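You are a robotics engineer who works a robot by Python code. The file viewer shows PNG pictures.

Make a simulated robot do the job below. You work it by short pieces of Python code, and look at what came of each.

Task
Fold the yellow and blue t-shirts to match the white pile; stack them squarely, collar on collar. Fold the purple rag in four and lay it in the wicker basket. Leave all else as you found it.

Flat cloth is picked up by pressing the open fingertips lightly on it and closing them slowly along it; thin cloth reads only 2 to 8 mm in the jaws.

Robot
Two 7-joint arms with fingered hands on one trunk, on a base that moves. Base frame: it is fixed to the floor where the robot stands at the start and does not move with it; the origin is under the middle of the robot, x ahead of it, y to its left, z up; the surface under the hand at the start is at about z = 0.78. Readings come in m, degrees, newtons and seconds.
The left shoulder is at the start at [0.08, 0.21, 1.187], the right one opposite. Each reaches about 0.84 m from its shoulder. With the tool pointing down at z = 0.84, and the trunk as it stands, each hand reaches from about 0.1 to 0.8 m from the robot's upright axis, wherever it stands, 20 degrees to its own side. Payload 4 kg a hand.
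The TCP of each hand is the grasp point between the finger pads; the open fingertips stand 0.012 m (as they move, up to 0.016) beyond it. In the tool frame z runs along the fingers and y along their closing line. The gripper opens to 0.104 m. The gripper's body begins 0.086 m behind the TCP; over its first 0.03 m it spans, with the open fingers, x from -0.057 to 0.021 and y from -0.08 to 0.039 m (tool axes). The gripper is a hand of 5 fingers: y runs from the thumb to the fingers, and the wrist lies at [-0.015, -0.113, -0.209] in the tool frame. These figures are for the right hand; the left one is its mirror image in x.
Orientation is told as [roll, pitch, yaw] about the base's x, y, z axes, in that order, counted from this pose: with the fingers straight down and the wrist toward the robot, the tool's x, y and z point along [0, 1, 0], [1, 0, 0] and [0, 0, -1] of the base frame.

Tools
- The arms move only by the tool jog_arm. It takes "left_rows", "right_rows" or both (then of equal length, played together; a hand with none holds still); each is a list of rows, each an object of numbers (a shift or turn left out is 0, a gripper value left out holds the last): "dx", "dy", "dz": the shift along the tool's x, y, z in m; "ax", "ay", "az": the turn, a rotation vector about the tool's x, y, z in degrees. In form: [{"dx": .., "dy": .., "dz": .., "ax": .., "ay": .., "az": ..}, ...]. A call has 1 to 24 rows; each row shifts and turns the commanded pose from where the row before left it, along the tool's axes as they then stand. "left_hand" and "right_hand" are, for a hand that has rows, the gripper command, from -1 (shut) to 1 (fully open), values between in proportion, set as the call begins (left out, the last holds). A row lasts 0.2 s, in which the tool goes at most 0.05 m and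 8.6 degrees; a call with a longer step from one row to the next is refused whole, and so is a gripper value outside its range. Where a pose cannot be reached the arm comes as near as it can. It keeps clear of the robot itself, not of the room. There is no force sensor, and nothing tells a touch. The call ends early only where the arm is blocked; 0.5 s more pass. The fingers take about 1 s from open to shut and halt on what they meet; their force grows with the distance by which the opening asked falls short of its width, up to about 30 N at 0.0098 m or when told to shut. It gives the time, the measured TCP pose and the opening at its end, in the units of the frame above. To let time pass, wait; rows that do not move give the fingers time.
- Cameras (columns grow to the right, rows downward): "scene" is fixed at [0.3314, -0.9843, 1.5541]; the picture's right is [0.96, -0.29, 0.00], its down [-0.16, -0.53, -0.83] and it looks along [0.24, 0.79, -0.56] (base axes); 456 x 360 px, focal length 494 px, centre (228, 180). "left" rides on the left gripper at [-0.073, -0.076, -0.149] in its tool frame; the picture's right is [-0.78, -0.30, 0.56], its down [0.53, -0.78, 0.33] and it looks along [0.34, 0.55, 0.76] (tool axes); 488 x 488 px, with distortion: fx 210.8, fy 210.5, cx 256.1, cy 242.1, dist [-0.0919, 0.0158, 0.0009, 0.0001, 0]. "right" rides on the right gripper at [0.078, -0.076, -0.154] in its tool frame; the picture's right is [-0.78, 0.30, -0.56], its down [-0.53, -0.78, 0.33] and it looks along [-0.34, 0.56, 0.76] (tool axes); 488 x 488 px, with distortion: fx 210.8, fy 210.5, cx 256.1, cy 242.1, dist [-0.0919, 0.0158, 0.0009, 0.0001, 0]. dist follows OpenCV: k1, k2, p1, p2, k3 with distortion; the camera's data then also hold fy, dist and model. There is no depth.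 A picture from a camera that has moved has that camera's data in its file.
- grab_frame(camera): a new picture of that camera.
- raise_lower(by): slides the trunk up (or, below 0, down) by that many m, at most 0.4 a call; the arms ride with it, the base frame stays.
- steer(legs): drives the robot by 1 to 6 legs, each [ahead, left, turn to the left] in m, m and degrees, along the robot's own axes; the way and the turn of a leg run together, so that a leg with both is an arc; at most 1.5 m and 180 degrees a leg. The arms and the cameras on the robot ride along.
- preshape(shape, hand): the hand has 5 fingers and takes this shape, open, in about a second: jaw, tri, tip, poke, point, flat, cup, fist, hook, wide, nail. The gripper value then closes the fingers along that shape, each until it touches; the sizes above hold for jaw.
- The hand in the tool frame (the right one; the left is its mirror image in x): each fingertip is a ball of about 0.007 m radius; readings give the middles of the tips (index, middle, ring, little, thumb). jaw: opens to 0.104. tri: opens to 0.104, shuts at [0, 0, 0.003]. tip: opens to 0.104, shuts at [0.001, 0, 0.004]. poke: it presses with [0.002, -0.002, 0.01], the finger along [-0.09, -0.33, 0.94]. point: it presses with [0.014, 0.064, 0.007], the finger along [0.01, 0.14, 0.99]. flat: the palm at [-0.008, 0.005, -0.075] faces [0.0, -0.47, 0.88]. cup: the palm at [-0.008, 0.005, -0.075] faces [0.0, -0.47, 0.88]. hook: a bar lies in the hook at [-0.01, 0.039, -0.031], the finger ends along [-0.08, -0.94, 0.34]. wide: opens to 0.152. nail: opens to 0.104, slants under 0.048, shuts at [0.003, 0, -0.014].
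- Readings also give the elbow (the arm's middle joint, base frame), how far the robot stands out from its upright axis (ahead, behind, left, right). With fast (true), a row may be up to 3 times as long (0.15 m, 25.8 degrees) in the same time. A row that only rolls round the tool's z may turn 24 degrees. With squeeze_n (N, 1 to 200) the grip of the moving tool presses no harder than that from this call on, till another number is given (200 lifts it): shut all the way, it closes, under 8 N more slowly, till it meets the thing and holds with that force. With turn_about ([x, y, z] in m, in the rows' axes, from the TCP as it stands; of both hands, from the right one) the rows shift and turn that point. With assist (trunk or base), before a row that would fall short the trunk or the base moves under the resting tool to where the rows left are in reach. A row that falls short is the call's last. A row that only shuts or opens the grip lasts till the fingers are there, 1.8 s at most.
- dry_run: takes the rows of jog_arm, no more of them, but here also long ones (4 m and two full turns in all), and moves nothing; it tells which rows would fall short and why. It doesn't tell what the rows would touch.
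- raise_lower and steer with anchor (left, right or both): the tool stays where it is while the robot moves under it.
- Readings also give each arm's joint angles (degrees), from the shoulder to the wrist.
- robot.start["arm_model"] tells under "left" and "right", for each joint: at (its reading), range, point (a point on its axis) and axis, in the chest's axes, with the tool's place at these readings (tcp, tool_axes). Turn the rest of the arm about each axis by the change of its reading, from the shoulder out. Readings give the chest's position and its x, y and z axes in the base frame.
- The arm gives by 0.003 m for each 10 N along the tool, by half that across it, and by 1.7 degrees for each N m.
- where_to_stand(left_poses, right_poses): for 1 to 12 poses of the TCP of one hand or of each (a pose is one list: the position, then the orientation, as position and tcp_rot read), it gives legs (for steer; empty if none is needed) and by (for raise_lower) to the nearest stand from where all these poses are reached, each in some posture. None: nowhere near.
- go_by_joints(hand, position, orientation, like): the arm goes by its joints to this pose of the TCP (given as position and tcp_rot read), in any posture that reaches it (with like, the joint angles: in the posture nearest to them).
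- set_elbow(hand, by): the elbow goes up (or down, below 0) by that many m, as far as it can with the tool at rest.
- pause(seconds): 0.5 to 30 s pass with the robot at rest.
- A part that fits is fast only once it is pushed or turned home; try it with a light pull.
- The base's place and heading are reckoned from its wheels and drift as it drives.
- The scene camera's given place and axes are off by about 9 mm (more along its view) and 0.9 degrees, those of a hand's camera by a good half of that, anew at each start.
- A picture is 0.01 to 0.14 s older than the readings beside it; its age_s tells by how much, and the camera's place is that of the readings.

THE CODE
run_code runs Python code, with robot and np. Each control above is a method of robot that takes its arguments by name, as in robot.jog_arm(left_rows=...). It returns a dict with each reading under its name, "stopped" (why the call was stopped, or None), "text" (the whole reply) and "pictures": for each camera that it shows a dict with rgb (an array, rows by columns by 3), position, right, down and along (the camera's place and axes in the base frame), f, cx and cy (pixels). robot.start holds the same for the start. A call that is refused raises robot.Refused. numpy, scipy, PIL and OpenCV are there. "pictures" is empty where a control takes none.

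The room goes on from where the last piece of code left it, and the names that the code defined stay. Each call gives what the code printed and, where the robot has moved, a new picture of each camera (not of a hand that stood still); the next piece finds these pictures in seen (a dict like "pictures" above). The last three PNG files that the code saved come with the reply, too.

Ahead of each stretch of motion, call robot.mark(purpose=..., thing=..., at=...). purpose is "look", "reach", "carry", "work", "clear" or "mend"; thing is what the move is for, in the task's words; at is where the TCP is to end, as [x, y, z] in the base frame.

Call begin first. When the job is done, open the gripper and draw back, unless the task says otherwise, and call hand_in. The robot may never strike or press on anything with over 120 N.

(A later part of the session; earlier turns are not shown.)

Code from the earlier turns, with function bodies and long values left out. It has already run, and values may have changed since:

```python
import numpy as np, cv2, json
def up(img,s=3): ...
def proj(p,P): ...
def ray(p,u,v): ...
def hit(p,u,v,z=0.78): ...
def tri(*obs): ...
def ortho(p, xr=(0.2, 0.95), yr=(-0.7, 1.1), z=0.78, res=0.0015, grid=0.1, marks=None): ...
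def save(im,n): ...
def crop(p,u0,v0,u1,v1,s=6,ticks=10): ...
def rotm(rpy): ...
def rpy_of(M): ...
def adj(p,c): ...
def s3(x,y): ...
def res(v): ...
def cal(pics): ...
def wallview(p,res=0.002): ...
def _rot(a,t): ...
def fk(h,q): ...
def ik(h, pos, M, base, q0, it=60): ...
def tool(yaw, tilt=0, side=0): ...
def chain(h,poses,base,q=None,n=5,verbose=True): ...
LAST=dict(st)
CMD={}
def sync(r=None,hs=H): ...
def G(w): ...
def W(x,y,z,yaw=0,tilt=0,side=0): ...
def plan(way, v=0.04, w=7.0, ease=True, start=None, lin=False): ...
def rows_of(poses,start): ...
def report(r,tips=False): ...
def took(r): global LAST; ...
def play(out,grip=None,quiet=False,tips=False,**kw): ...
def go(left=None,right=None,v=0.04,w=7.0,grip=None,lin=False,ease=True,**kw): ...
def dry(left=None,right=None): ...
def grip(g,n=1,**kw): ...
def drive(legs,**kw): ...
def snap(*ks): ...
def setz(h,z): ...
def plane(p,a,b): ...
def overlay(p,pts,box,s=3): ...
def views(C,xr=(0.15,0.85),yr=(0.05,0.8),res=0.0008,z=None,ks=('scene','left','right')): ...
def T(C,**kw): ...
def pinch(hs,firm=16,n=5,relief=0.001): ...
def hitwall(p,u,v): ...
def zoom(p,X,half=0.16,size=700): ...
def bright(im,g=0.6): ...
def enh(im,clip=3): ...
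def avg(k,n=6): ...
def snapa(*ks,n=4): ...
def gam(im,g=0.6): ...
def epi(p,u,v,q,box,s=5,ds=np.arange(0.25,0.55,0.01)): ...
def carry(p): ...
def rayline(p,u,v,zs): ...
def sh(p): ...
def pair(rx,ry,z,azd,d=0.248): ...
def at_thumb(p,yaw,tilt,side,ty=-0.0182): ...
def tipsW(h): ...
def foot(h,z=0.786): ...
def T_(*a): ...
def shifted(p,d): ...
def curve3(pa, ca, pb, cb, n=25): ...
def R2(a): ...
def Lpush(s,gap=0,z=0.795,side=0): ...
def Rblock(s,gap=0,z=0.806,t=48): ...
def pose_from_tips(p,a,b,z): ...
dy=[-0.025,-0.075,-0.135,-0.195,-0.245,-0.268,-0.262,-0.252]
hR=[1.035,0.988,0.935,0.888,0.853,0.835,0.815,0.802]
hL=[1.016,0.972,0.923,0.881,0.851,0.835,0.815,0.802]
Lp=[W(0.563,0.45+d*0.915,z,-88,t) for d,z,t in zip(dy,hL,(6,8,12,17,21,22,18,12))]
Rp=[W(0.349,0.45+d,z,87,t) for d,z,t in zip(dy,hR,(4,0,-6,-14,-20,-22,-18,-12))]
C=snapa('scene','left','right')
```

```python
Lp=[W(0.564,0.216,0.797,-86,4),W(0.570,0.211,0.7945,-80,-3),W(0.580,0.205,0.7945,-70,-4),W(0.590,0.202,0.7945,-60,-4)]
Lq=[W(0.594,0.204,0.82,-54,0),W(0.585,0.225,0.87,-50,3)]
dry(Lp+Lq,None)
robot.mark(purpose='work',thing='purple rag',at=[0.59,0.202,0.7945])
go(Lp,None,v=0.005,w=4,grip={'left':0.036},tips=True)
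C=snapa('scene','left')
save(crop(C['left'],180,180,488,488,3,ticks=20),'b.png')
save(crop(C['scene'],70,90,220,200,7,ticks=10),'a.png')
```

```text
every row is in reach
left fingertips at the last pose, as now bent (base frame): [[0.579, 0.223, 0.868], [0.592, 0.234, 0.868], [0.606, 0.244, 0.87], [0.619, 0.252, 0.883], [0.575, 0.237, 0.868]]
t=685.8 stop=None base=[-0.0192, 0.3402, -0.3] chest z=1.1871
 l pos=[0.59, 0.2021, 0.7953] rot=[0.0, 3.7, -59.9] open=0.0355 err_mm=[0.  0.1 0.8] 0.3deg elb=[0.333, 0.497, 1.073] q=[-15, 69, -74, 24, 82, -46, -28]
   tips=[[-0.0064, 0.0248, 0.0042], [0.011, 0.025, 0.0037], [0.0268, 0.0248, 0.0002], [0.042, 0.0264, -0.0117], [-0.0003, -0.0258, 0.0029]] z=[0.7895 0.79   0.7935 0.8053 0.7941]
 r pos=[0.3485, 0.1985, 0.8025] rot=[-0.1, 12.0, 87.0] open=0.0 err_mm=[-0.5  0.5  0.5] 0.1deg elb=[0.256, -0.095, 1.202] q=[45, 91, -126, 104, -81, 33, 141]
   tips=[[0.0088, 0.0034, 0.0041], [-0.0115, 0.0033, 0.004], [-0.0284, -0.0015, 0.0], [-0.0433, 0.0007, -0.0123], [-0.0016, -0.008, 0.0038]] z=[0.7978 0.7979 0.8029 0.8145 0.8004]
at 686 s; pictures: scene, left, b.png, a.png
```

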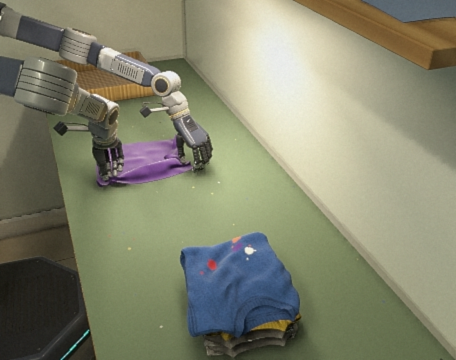

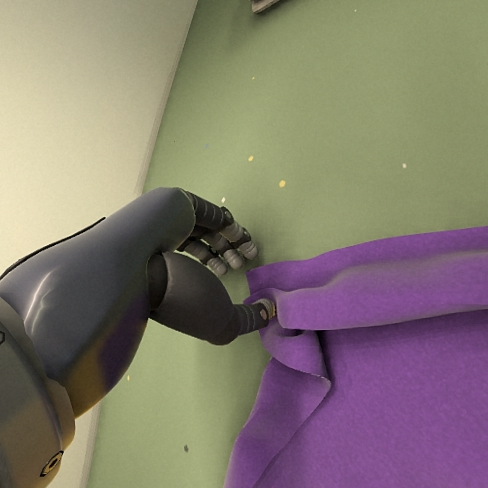

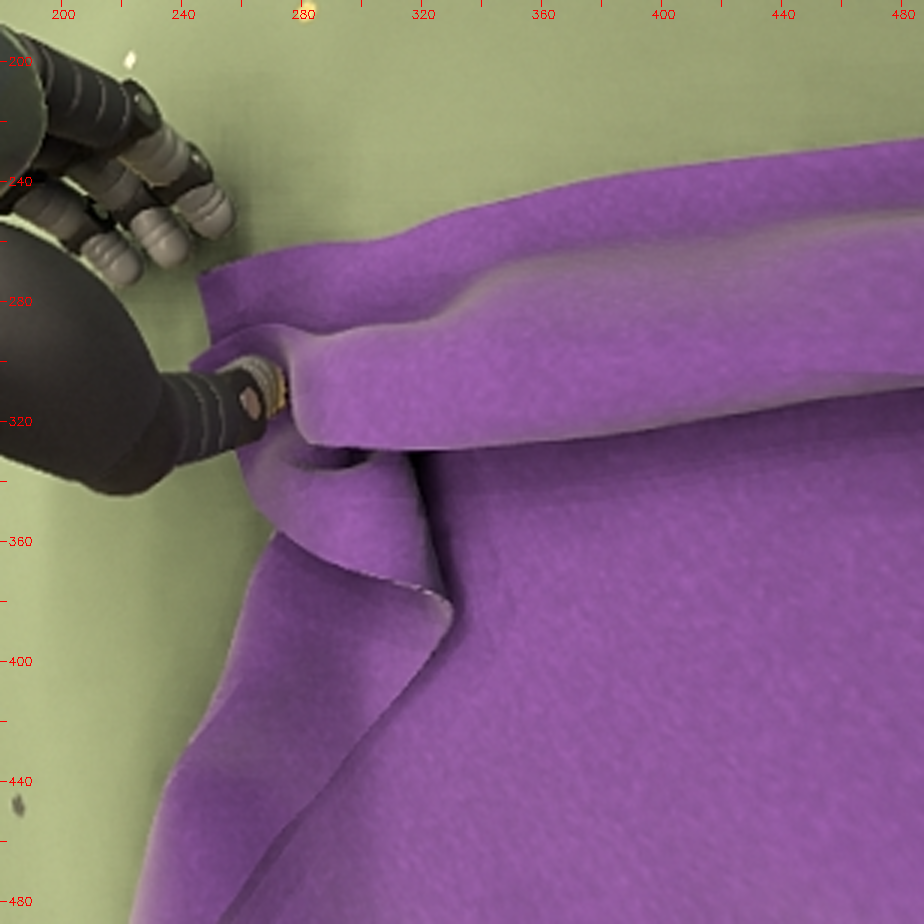

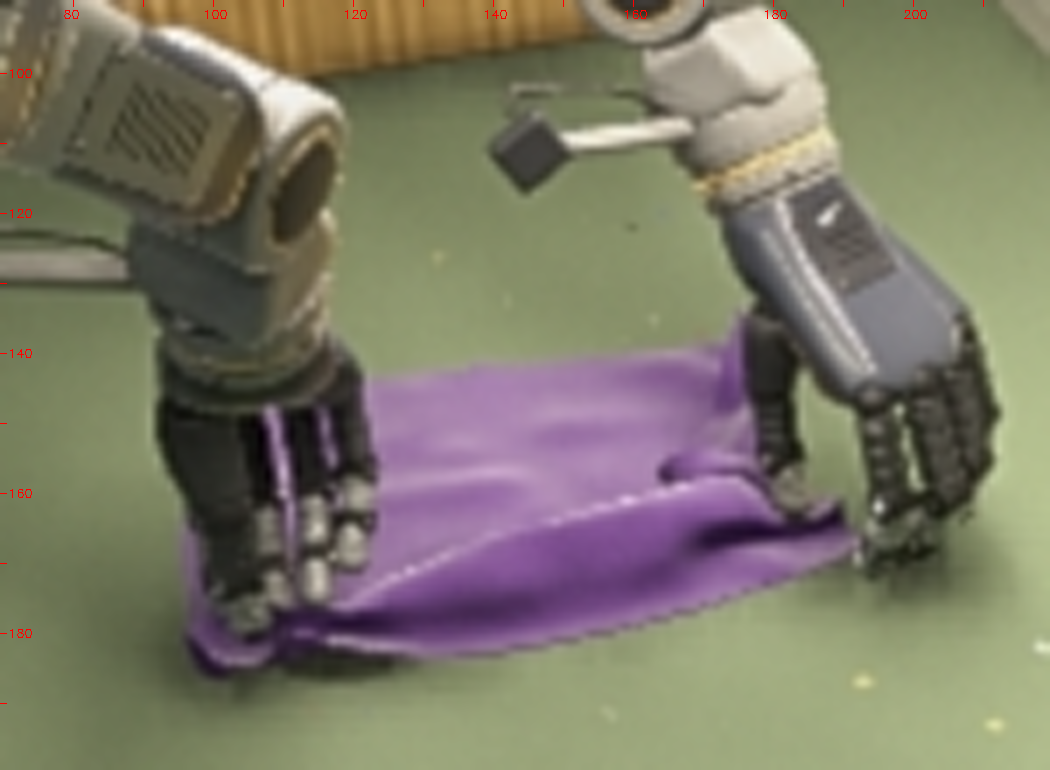

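```python
Rp=[W(0.349,0.196,0.796,87,-2),W(0.349,0.193,0.7922,87,5)]
Rq=[W(0.348,0.186,0.7932,87,6),W(0.347,0.178,0.7940,87,7),W(0.346,0.170,0.7942,87,7),W(0.345,0.162,0.7942,87,7)]
Lp=[W(0.597,0.206,0.815,-56,0),W(0.60,0.225,0.85,-48,2)]
Lq=[W(0.602,0.27,0.875,-38,3),W(0.603,0.33,0.885,-26,4),W(0.604,0.39,0.885,-14,4),W(0.605,0.425,0.88,-8,4)]
dry(Lp+Lq,Rp+Rq)
go(Lp,Rp,v=0.02,w=4,quiet=True)
go(Lq,Rq,v=0.03,w=6,grip={'right':0.036},tips=True)
C=snapa('scene','left','right')
save(crop(C['left'],180,130,488,488,3,ticks=20),'b.png')
save(crop(C['scene'],70,90,220,200,7,ticks=10),'a.png')
save(crop(C['right'],100,100,400,400,3,ticks=20),'c.png')
```

```text
every row is in reach
left fingertips at the last pose, as now bent (base frame): [[0.629, 0.416, 0.879], [0.631, 0.433, 0.879], [0.633, 0.449, 0.883], [0.637, 0.463, 0.895], [0.579, 0.429, 0.876]]
right fingertips at the last pose, as now bent (base frame): [[0.337, 0.167, 0.791], [0.356, 0.166, 0.791], [0.373, 0.161, 0.795], [0.387, 0.16, 0.807], [0.345, 0.155, 0.79]]
t=690.6 stop=None base=[-0.0192, 0.3402, -0.3] chest z=1.1865
 l pos=[0.6049, 0.4254, 0.8816] rot=[-0.1, -4.0, -8.2] open=0.0355 err_mm=[-0.1  0.4  1.6] 0.2deg elb=[0.302, 0.704, 1.096] q=[29, 72, -90, 78, 41, -58, 53]
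   tips=[[-0.0064, 0.0248, 0.0042], [0.011, 0.025, 0.0037], [0.0268, 0.0248, 0.0002], [0.042, 0.0264, -0.0117], [-0.0003, -0.0258, 0.0029]] z=[0.8792 0.8796 0.8831 0.895  0.8769]
 r pos=[0.3443, 0.1625, 0.7948] rot=[0.2, -6.8, 86.9] open=0.034 err_mm=[-0.7  0.5  0.6] 0.3deg elb=[0.139, -0.15, 1.114] q=[70, 74, -119, 97, -62, 45, 99]
   tips=[[0.0056, 0.0232, 0.0027], [-0.0116, 0.0217, 0.0041], [-0.0278, 0.0202, 0.0001], [-0.0433, 0.0219, -0.0123], [0.0004, -0.0226, 0.002]] z=[0.7949 0.7933 0.797  0.8095 0.7901]
at 691 s; pictures: scene, right, left, b.png, a.png, c.png
```

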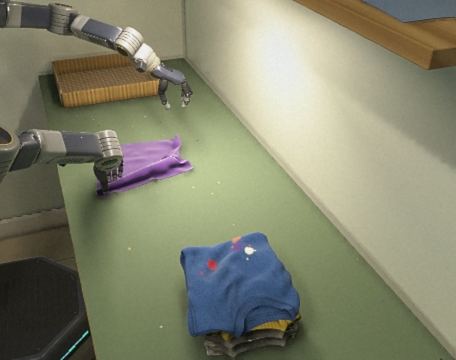

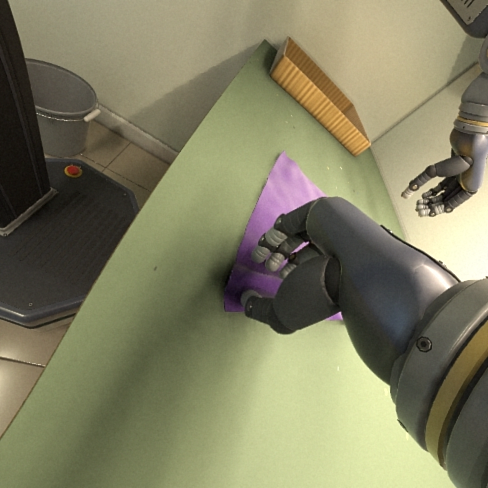

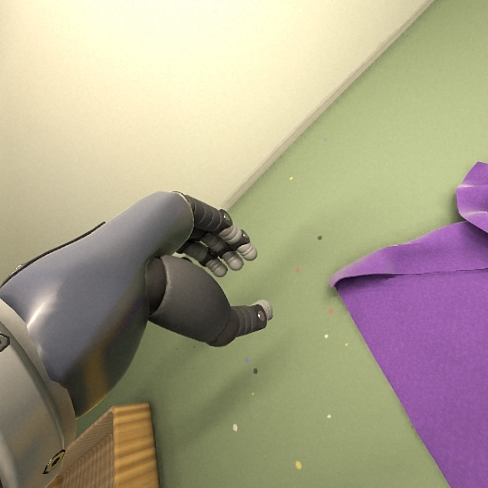

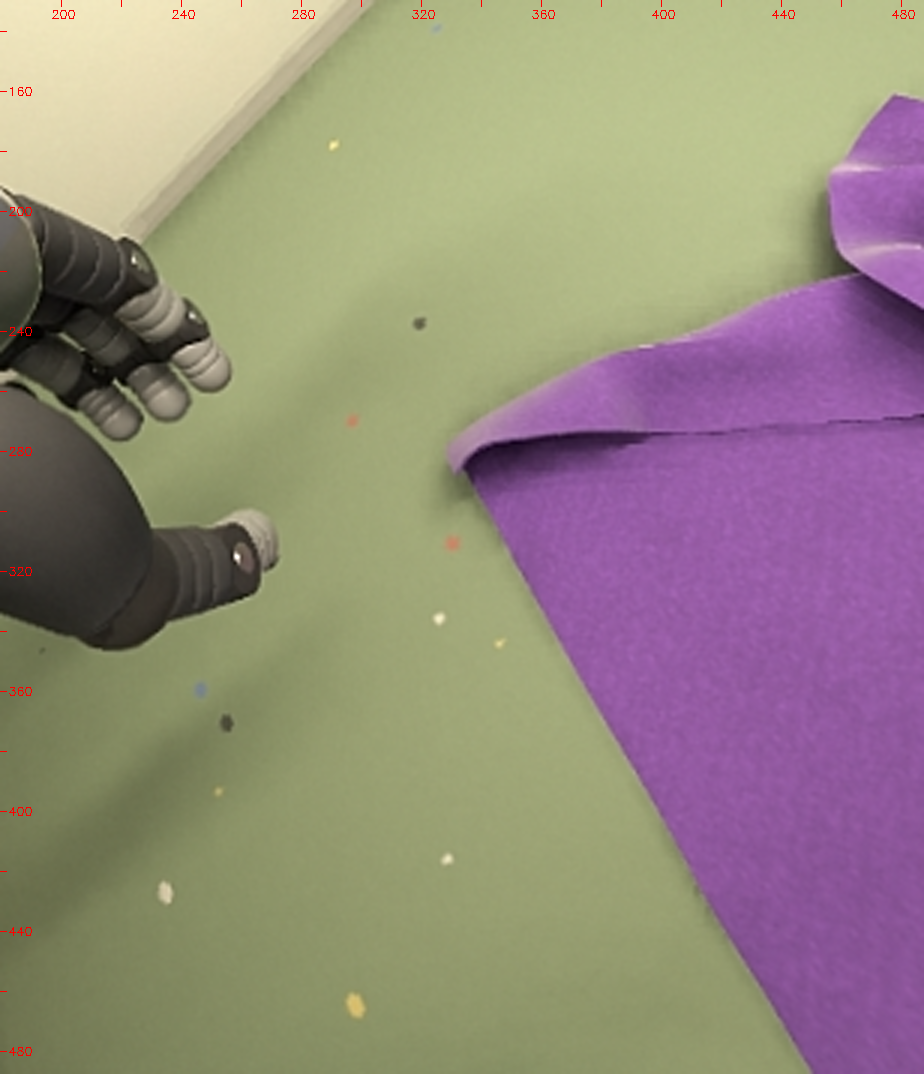

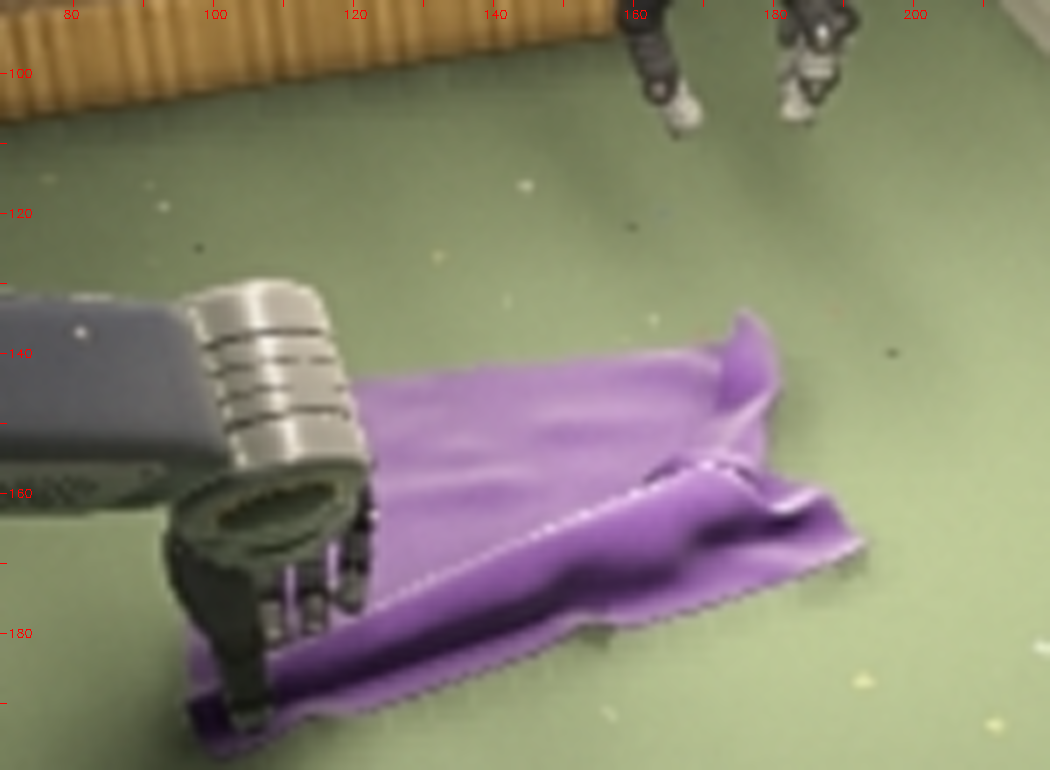

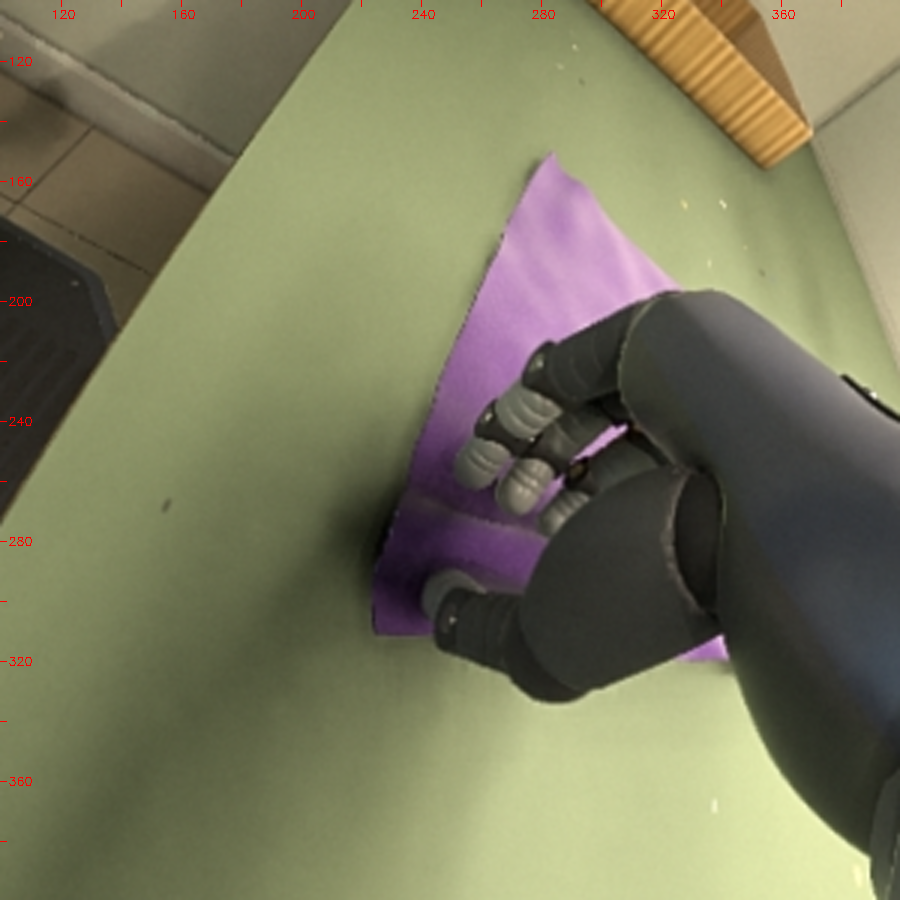

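```python
Cs=dict(C); Cs['scene']=shifted(C['scene'],np.array([0.006,-0.010,0]))
print('speck',np.round(hit(C['left'],319.5,237,z=0.781),4),np.round(hit(C['scene'],196.7,140,z=0.781),4))
print('D',T(Cs,s=(175.5,134),l=(331,286)))
print('A',T(Cs,s=(192.5,167),l=(477,162)),np.round(hit(C['left'],477,162,z=0.785),3))
print('C',np.round(hit(C['right'],283.5,171,z=0.784),3),'B',np.round(hit(C['right'],224,311,z=0.783),3))
print('edge CD',[np.round(hit(C['left'],*uv,z=0.783),3)[:2] for uv in [(337,290),(365,340),(410,420),(450,487)]])
print('strip edge'); E=curve3(C['left'],[(340,279),(355,274),(375,273),(395,274),(440,271)],Cs['scene'],[(175.5,134),(179,138),(180,144),(174,150),(168,155),(162,158)])
print('strip fold',[np.round(hit(C['left'],*uv,z=0.79),3)[:2] for uv in [(345,266),(380,247),(410,240),(440,227),(465,220)]])
save(ortho(C['left'],xr=(0.42,0.68),yr=(0.14,0.46),z=0.786,res=0.0004,grid=0.02),'a.png')
```

```text
speck [0.6571 0.3587 0.781 ] [0.6486 0.3677 0.781 ]
D (array([0.5912, 0.382 , 0.7987]), [0.0003, 0.0003])
A (array([0.6025, 0.1925, 0.7886]), [0.0004, 0.0004]) [0.604 0.19  0.785]
C [0.36  0.364 0.784] B [0.33  0.126 0.783]
edge CD [array([0.589, 0.381]), array([0.534, 0.388]), array([0.467, 0.395]), array([0.429, 0.398])]
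strip edge
(340, 279) [179.9 143.7] [0.603 0.372 0.767] 0.0
(355, 274) [178.8 145.2] [0.595 0.355 0.772] 0.0001
(375, 273) [176. 148.] [0.583 0.338 0.773] 0.0
(395, 274) [172.8 151. ] [0.57  0.324 0.772] 0.0001
(440, 271) [167.3 155.4] [0.547 0.294 0.778] 0.0001
strip fold [array([0.603, 0.358]), array([0.596, 0.318]), array([0.583, 0.293]), array([0.575, 0.266]), array([0.567, 0.248])]
at 691 s; pictures: a.png
```

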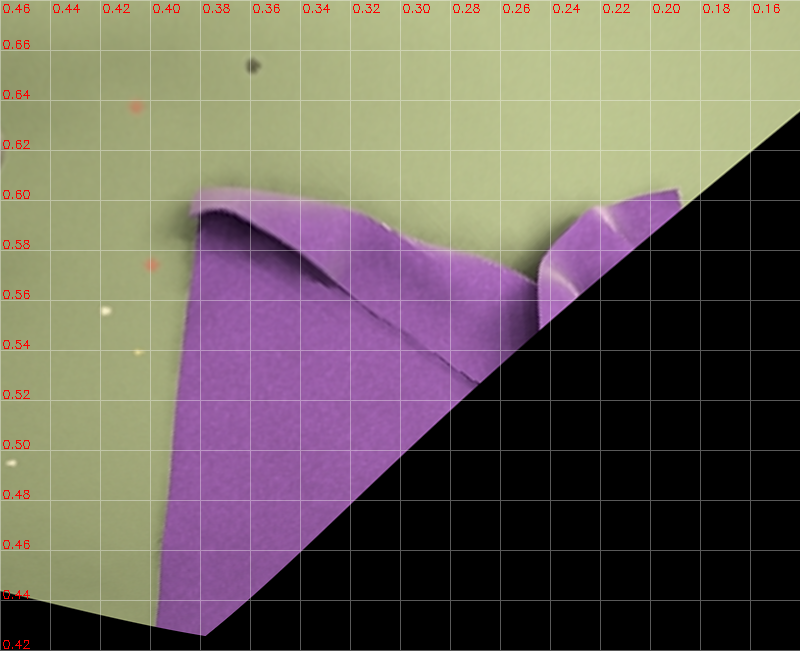

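```python
C=snapa()
save(crop(C['scene'],0,0,456,360,2,20),'s.png')
save(crop(C['left'],0,0,488,488,2,20),'l.png')
save(crop(C['right'],0,0,488,488,2,20),'r.png')
print(LAST['text'])
```

```text
t: 690.6
left_position: [0.6049, 0.4254, 0.8816]
left_tcp_rot: [-0.1, -4.0, -8.2]
left_opening: 0.0355
left_shape: jaw
left_fingertips: [[-0.0064, 0.0248, 0.0042], [0.011, 0.025, 0.0037], [0.0268, 0.0248, 0.0002], [0.042, 0.0264, -0.0117], [-0.0003, -0.0258, 0.0029]]
left_joint angles: [28.7, 72.5, -90.1, 78.5, 41.3, -57.8, 52.8]
left_elbow: [0.302, 0.704, 1.096]
right_position: [0.3443, 0.1625, 0.7948]
right_tcp_rot: [0.2, -6.8, 86.9]
right_opening: 0.034
right_shape: jaw
right_fingertips: [[0.0056, 0.0232, 0.0027], [-0.0116, 0.0217, 0.0041], [-0.0278, 0.0202, 0.0001], [-0.0433, 0.0219, -0.0123], [0.0004, -0.0226, 0.002]]
right_joint angles: [70.0, 74.2, -119.4, 97.2, -62.0, 45.1, 98.8]
right_elbow: [0.139, -0.15, 1.114]
left joints allow a turn about the tool's z of: [100.0, -110.0]
right joints allow a turn about the tool's z of: [30.0, -250.0]
trunk travel left (down, up): [-0.562, 0.278]
robot x, y, heading: [-0.0192, 0.3402, -0.3]
stands out: [0.69, 0.27, 0.43, 0.56]
chest position: [-0.0178, 0.3396, 1.1865]
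chest axes: [[1.0, -0.0056, -0.0027], [0.0056, 1.0, 0.0006], [0.0027, -0.0007, 1.0]]
at 691 s; pictures: s.png, l.png, r.png
```

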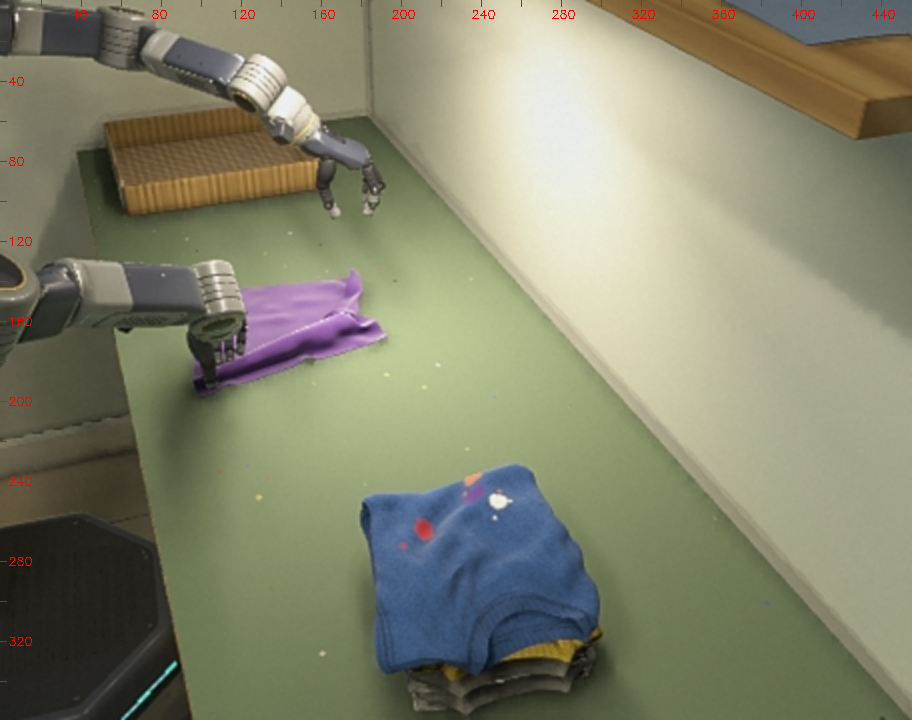

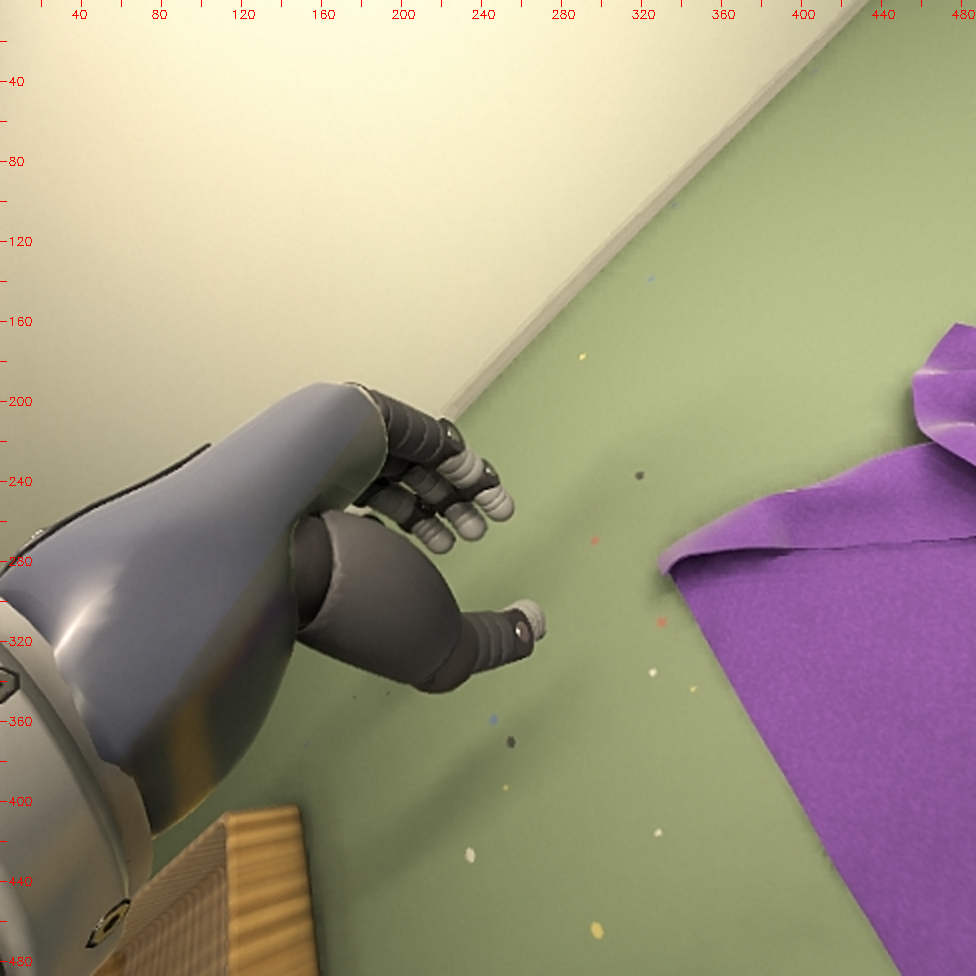

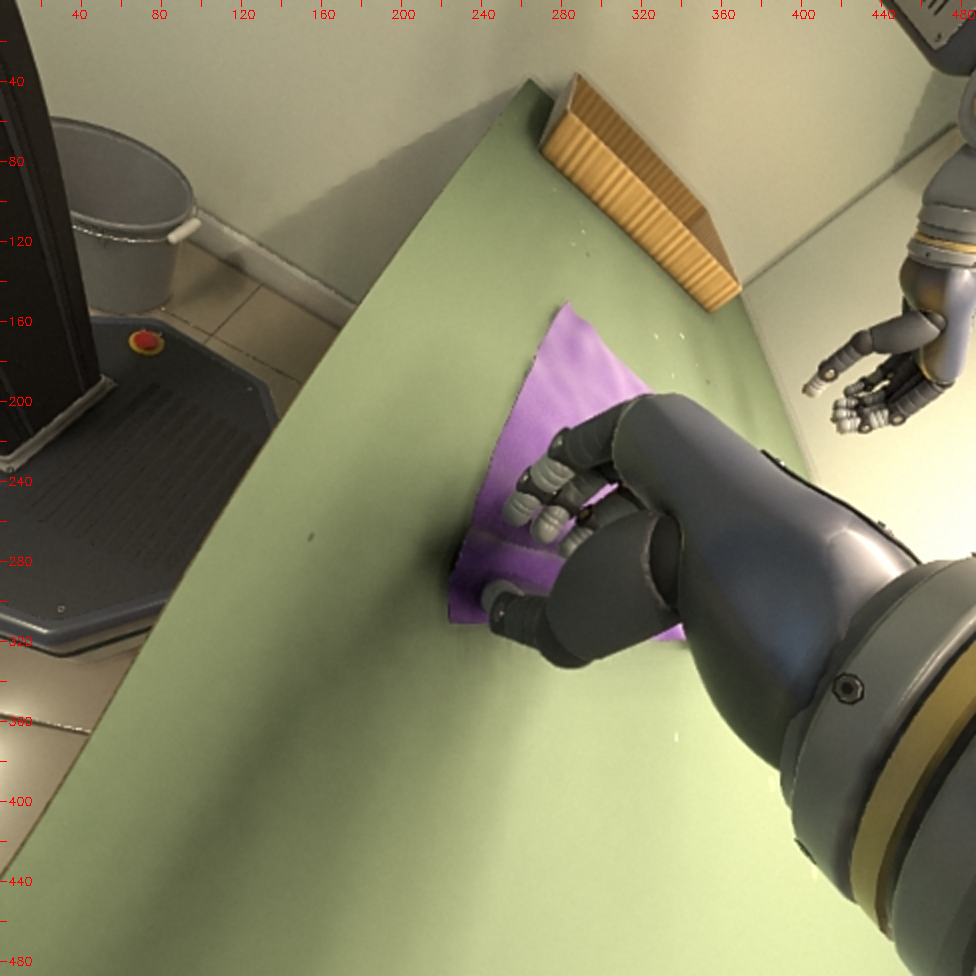

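```python
C=snapa(n=8)
save(crop(C['scene'],85,120,205,210,8,10),'s.png')
S=shifted(C['scene'],[0.007,-0.009,0]) if True else None
save(ortho(S,(0.25,0.72),(0.05,0.5),0.783,0.0005,0.05),'o.png')
save(crop(C['left'],300,140,488,488,3,10),'l.png')
```

```text
at 691 s; pictures: s.png, o.png, l.png
```

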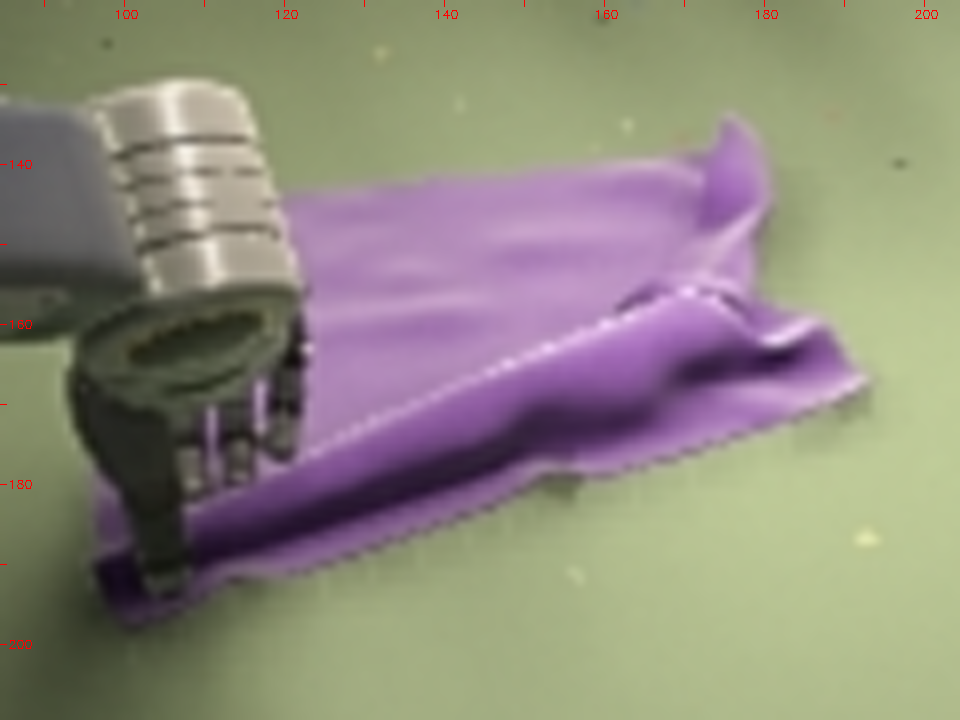

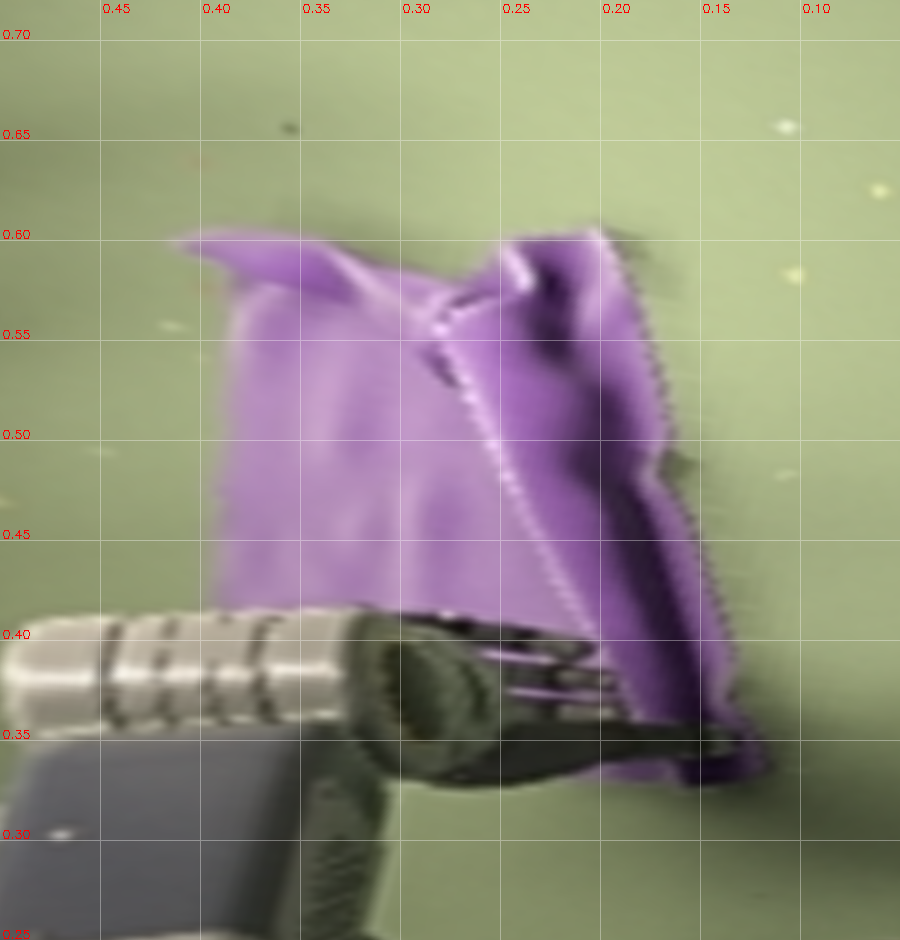

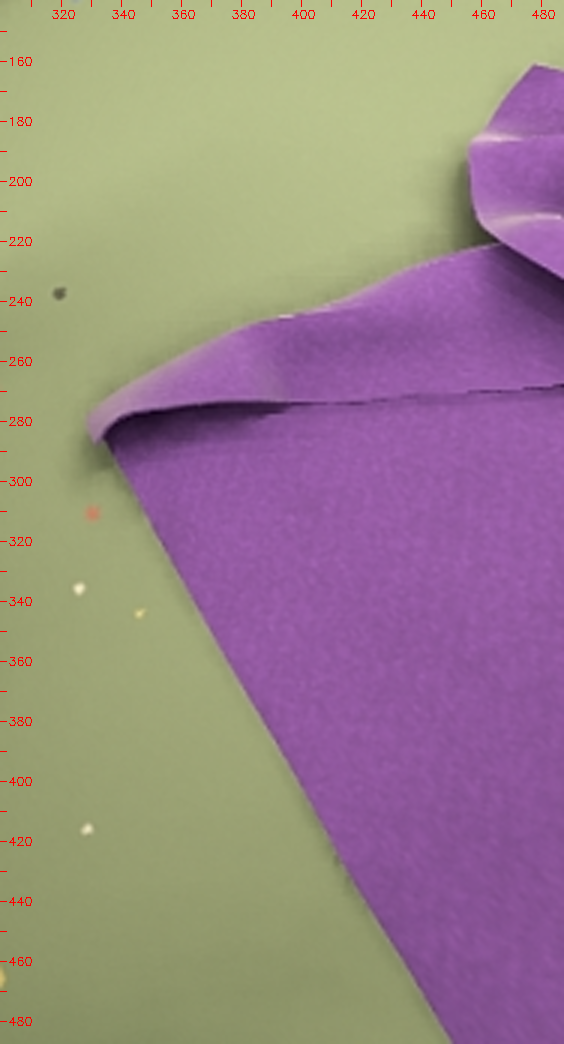

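```python
save(ortho(C['right'],(0.25,0.72),(0.05,0.5),0.783,0.0005,0.05),'o.png')
save(crop(C['right'],210,140,350,330,5,10),'r.png')
save(ortho(C['left'],(0.35,0.72),(0.1,0.5),0.783,0.0005,0.05),'l.png')
```

```text
at 691 s; pictures: o.png, r.png, l.png
```

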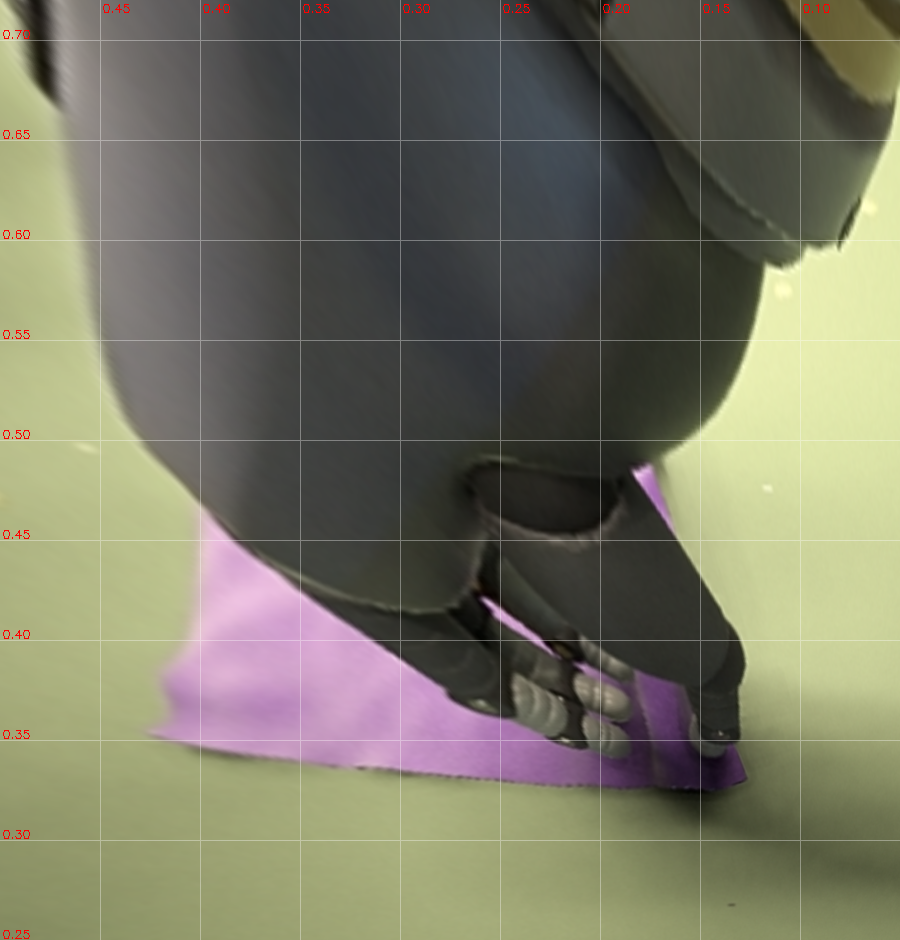

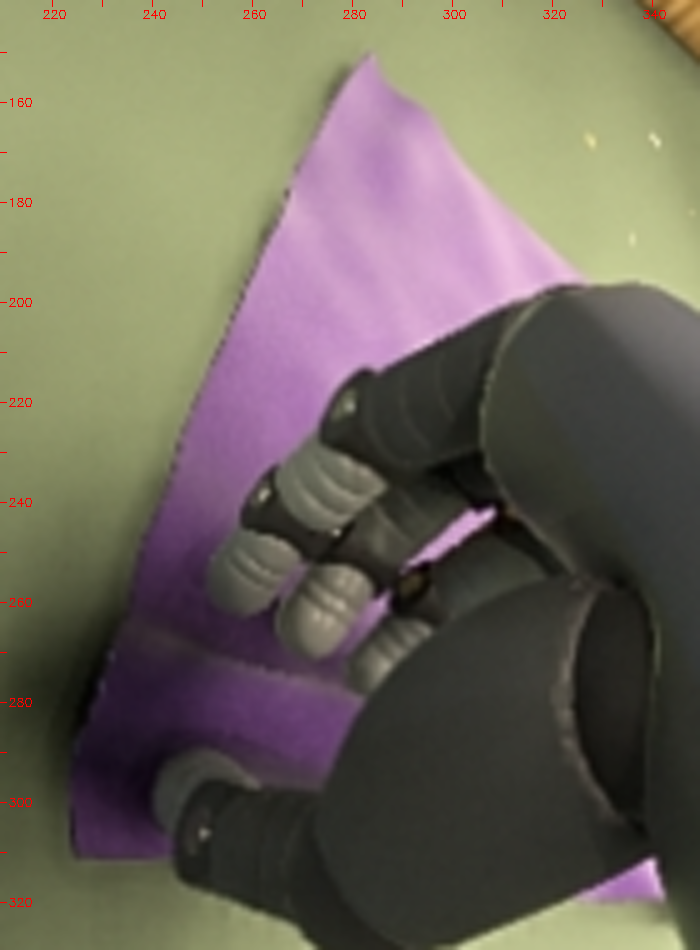

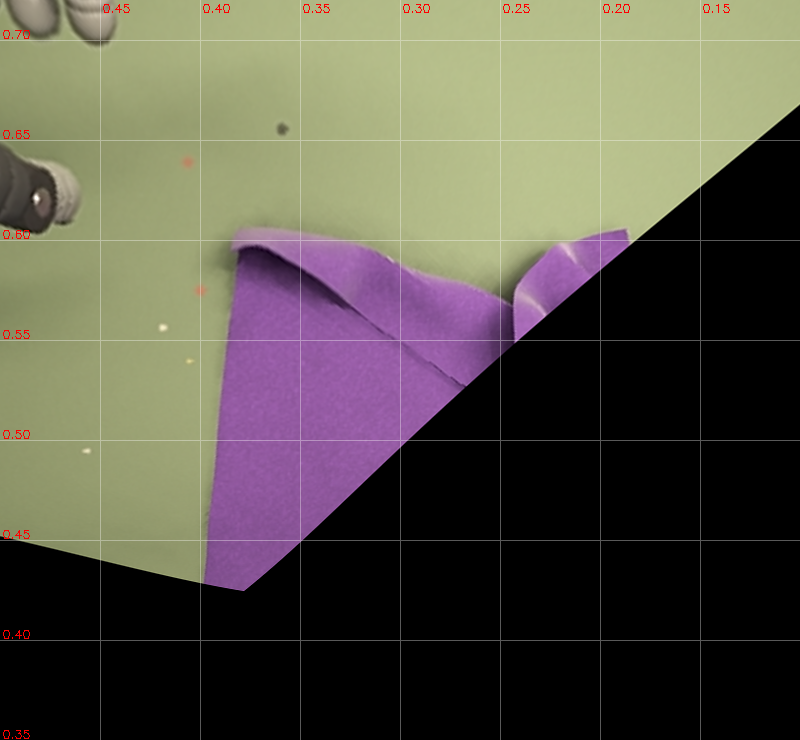

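```python
R1=[W(0.343,0.144,0.7942,87,7)]
R2_=[W(0.345,0.136,0.83,85,5),W(0.46,0.135,0.875,55,2),W(0.575,0.165,0.865,24,0)]
L2=[W(0.603,0.41,0.872,-8,3),W(0.598,0.375,0.85,-8,0),W(0.597,0.367,0.825,-8,-2)]
dry([CMD['left']]+L2,R1+R2_)
```

```text
every row is in reach
left fingertips at the last pose, as now bent (base frame): [[0.621, 0.358, 0.821], [0.623, 0.375, 0.821], [0.625, 0.391, 0.825], [0.63, 0.405, 0.837], [0.571, 0.371, 0.824]]
right fingertips at the last pose, as now bent (base frame): [[0.592, 0.18, 0.863], [0.599, 0.165, 0.863], [0.603, 0.149, 0.866], [0.611, 0.135, 0.878], [0.555, 0.157, 0.864]]
at 691 s; pictures: scene
```

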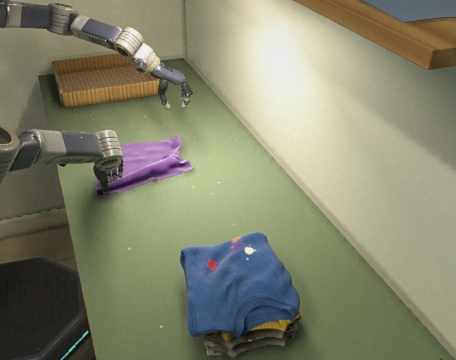

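```python
robot.mark(purpose='work',thing='purple rag: smooth out its near right corner',at=[0.343,0.144,0.794])
go(None,R1,v=0.008,quiet=True)
robot.mark(purpose='reach',thing='purple rag: its two far corners',at=[0.575,0.165,0.865])
go(L2,R2_,v=[0.025,0.04,0.04],w=7.5,tips=True)
C=snapa(n=6)
save(crop(C['scene'],85,110,215,210,7,10),'s.png')
save(crop(C['left'],180,180,488,420,3,10),'l.png')
save(crop(C['right'],20,160,340,440,3,10),'r.png')
```

```text
t=696.1 stop=None base=[-0.0191, 0.3402, -0.3] chest z=1.1872
 l pos=[0.5969, 0.3673, 0.826] rot=[0.1, 2.0, -8.0] open=0.0355 err_mm=[-0.1  0.3  1. ] 0.1deg elb=[0.325, 0.644, 1.08] q=[16, 69, -91, 66, 42, -58, 55]
   tips=[[-0.0064, 0.0248, 0.0042], [0.011, 0.025, 0.0037], [0.0268, 0.0248, 0.0002], [0.042, 0.0264, -0.0117], [-0.0003, -0.0258, 0.0029]] z=[0.8209 0.8214 0.825  0.8368 0.824 ]
 r pos=[0.5746, 0.1666, 0.8655] rot=[0.0, 0.0, 24.2] open=0.037 err_mm=[-0.4  1.6  0.5] 0.2deg elb=[0.213, 0.02, 0.955] q=[31, 42, -44, 81, -145, 74, 172]
   tips=[[0.0062, 0.0248, 0.0042], [-0.0112, 0.0245, 0.0037], [-0.027, 0.026, 0.0001], [-0.0434, 0.028, -0.0118], [-0.0001, -0.0255, 0.0033]] z=[0.8613 0.8618 0.8654 0.8773 0.8622]
at 696 s; pictures: scene, right, left, s.png, l.png, r.png
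```

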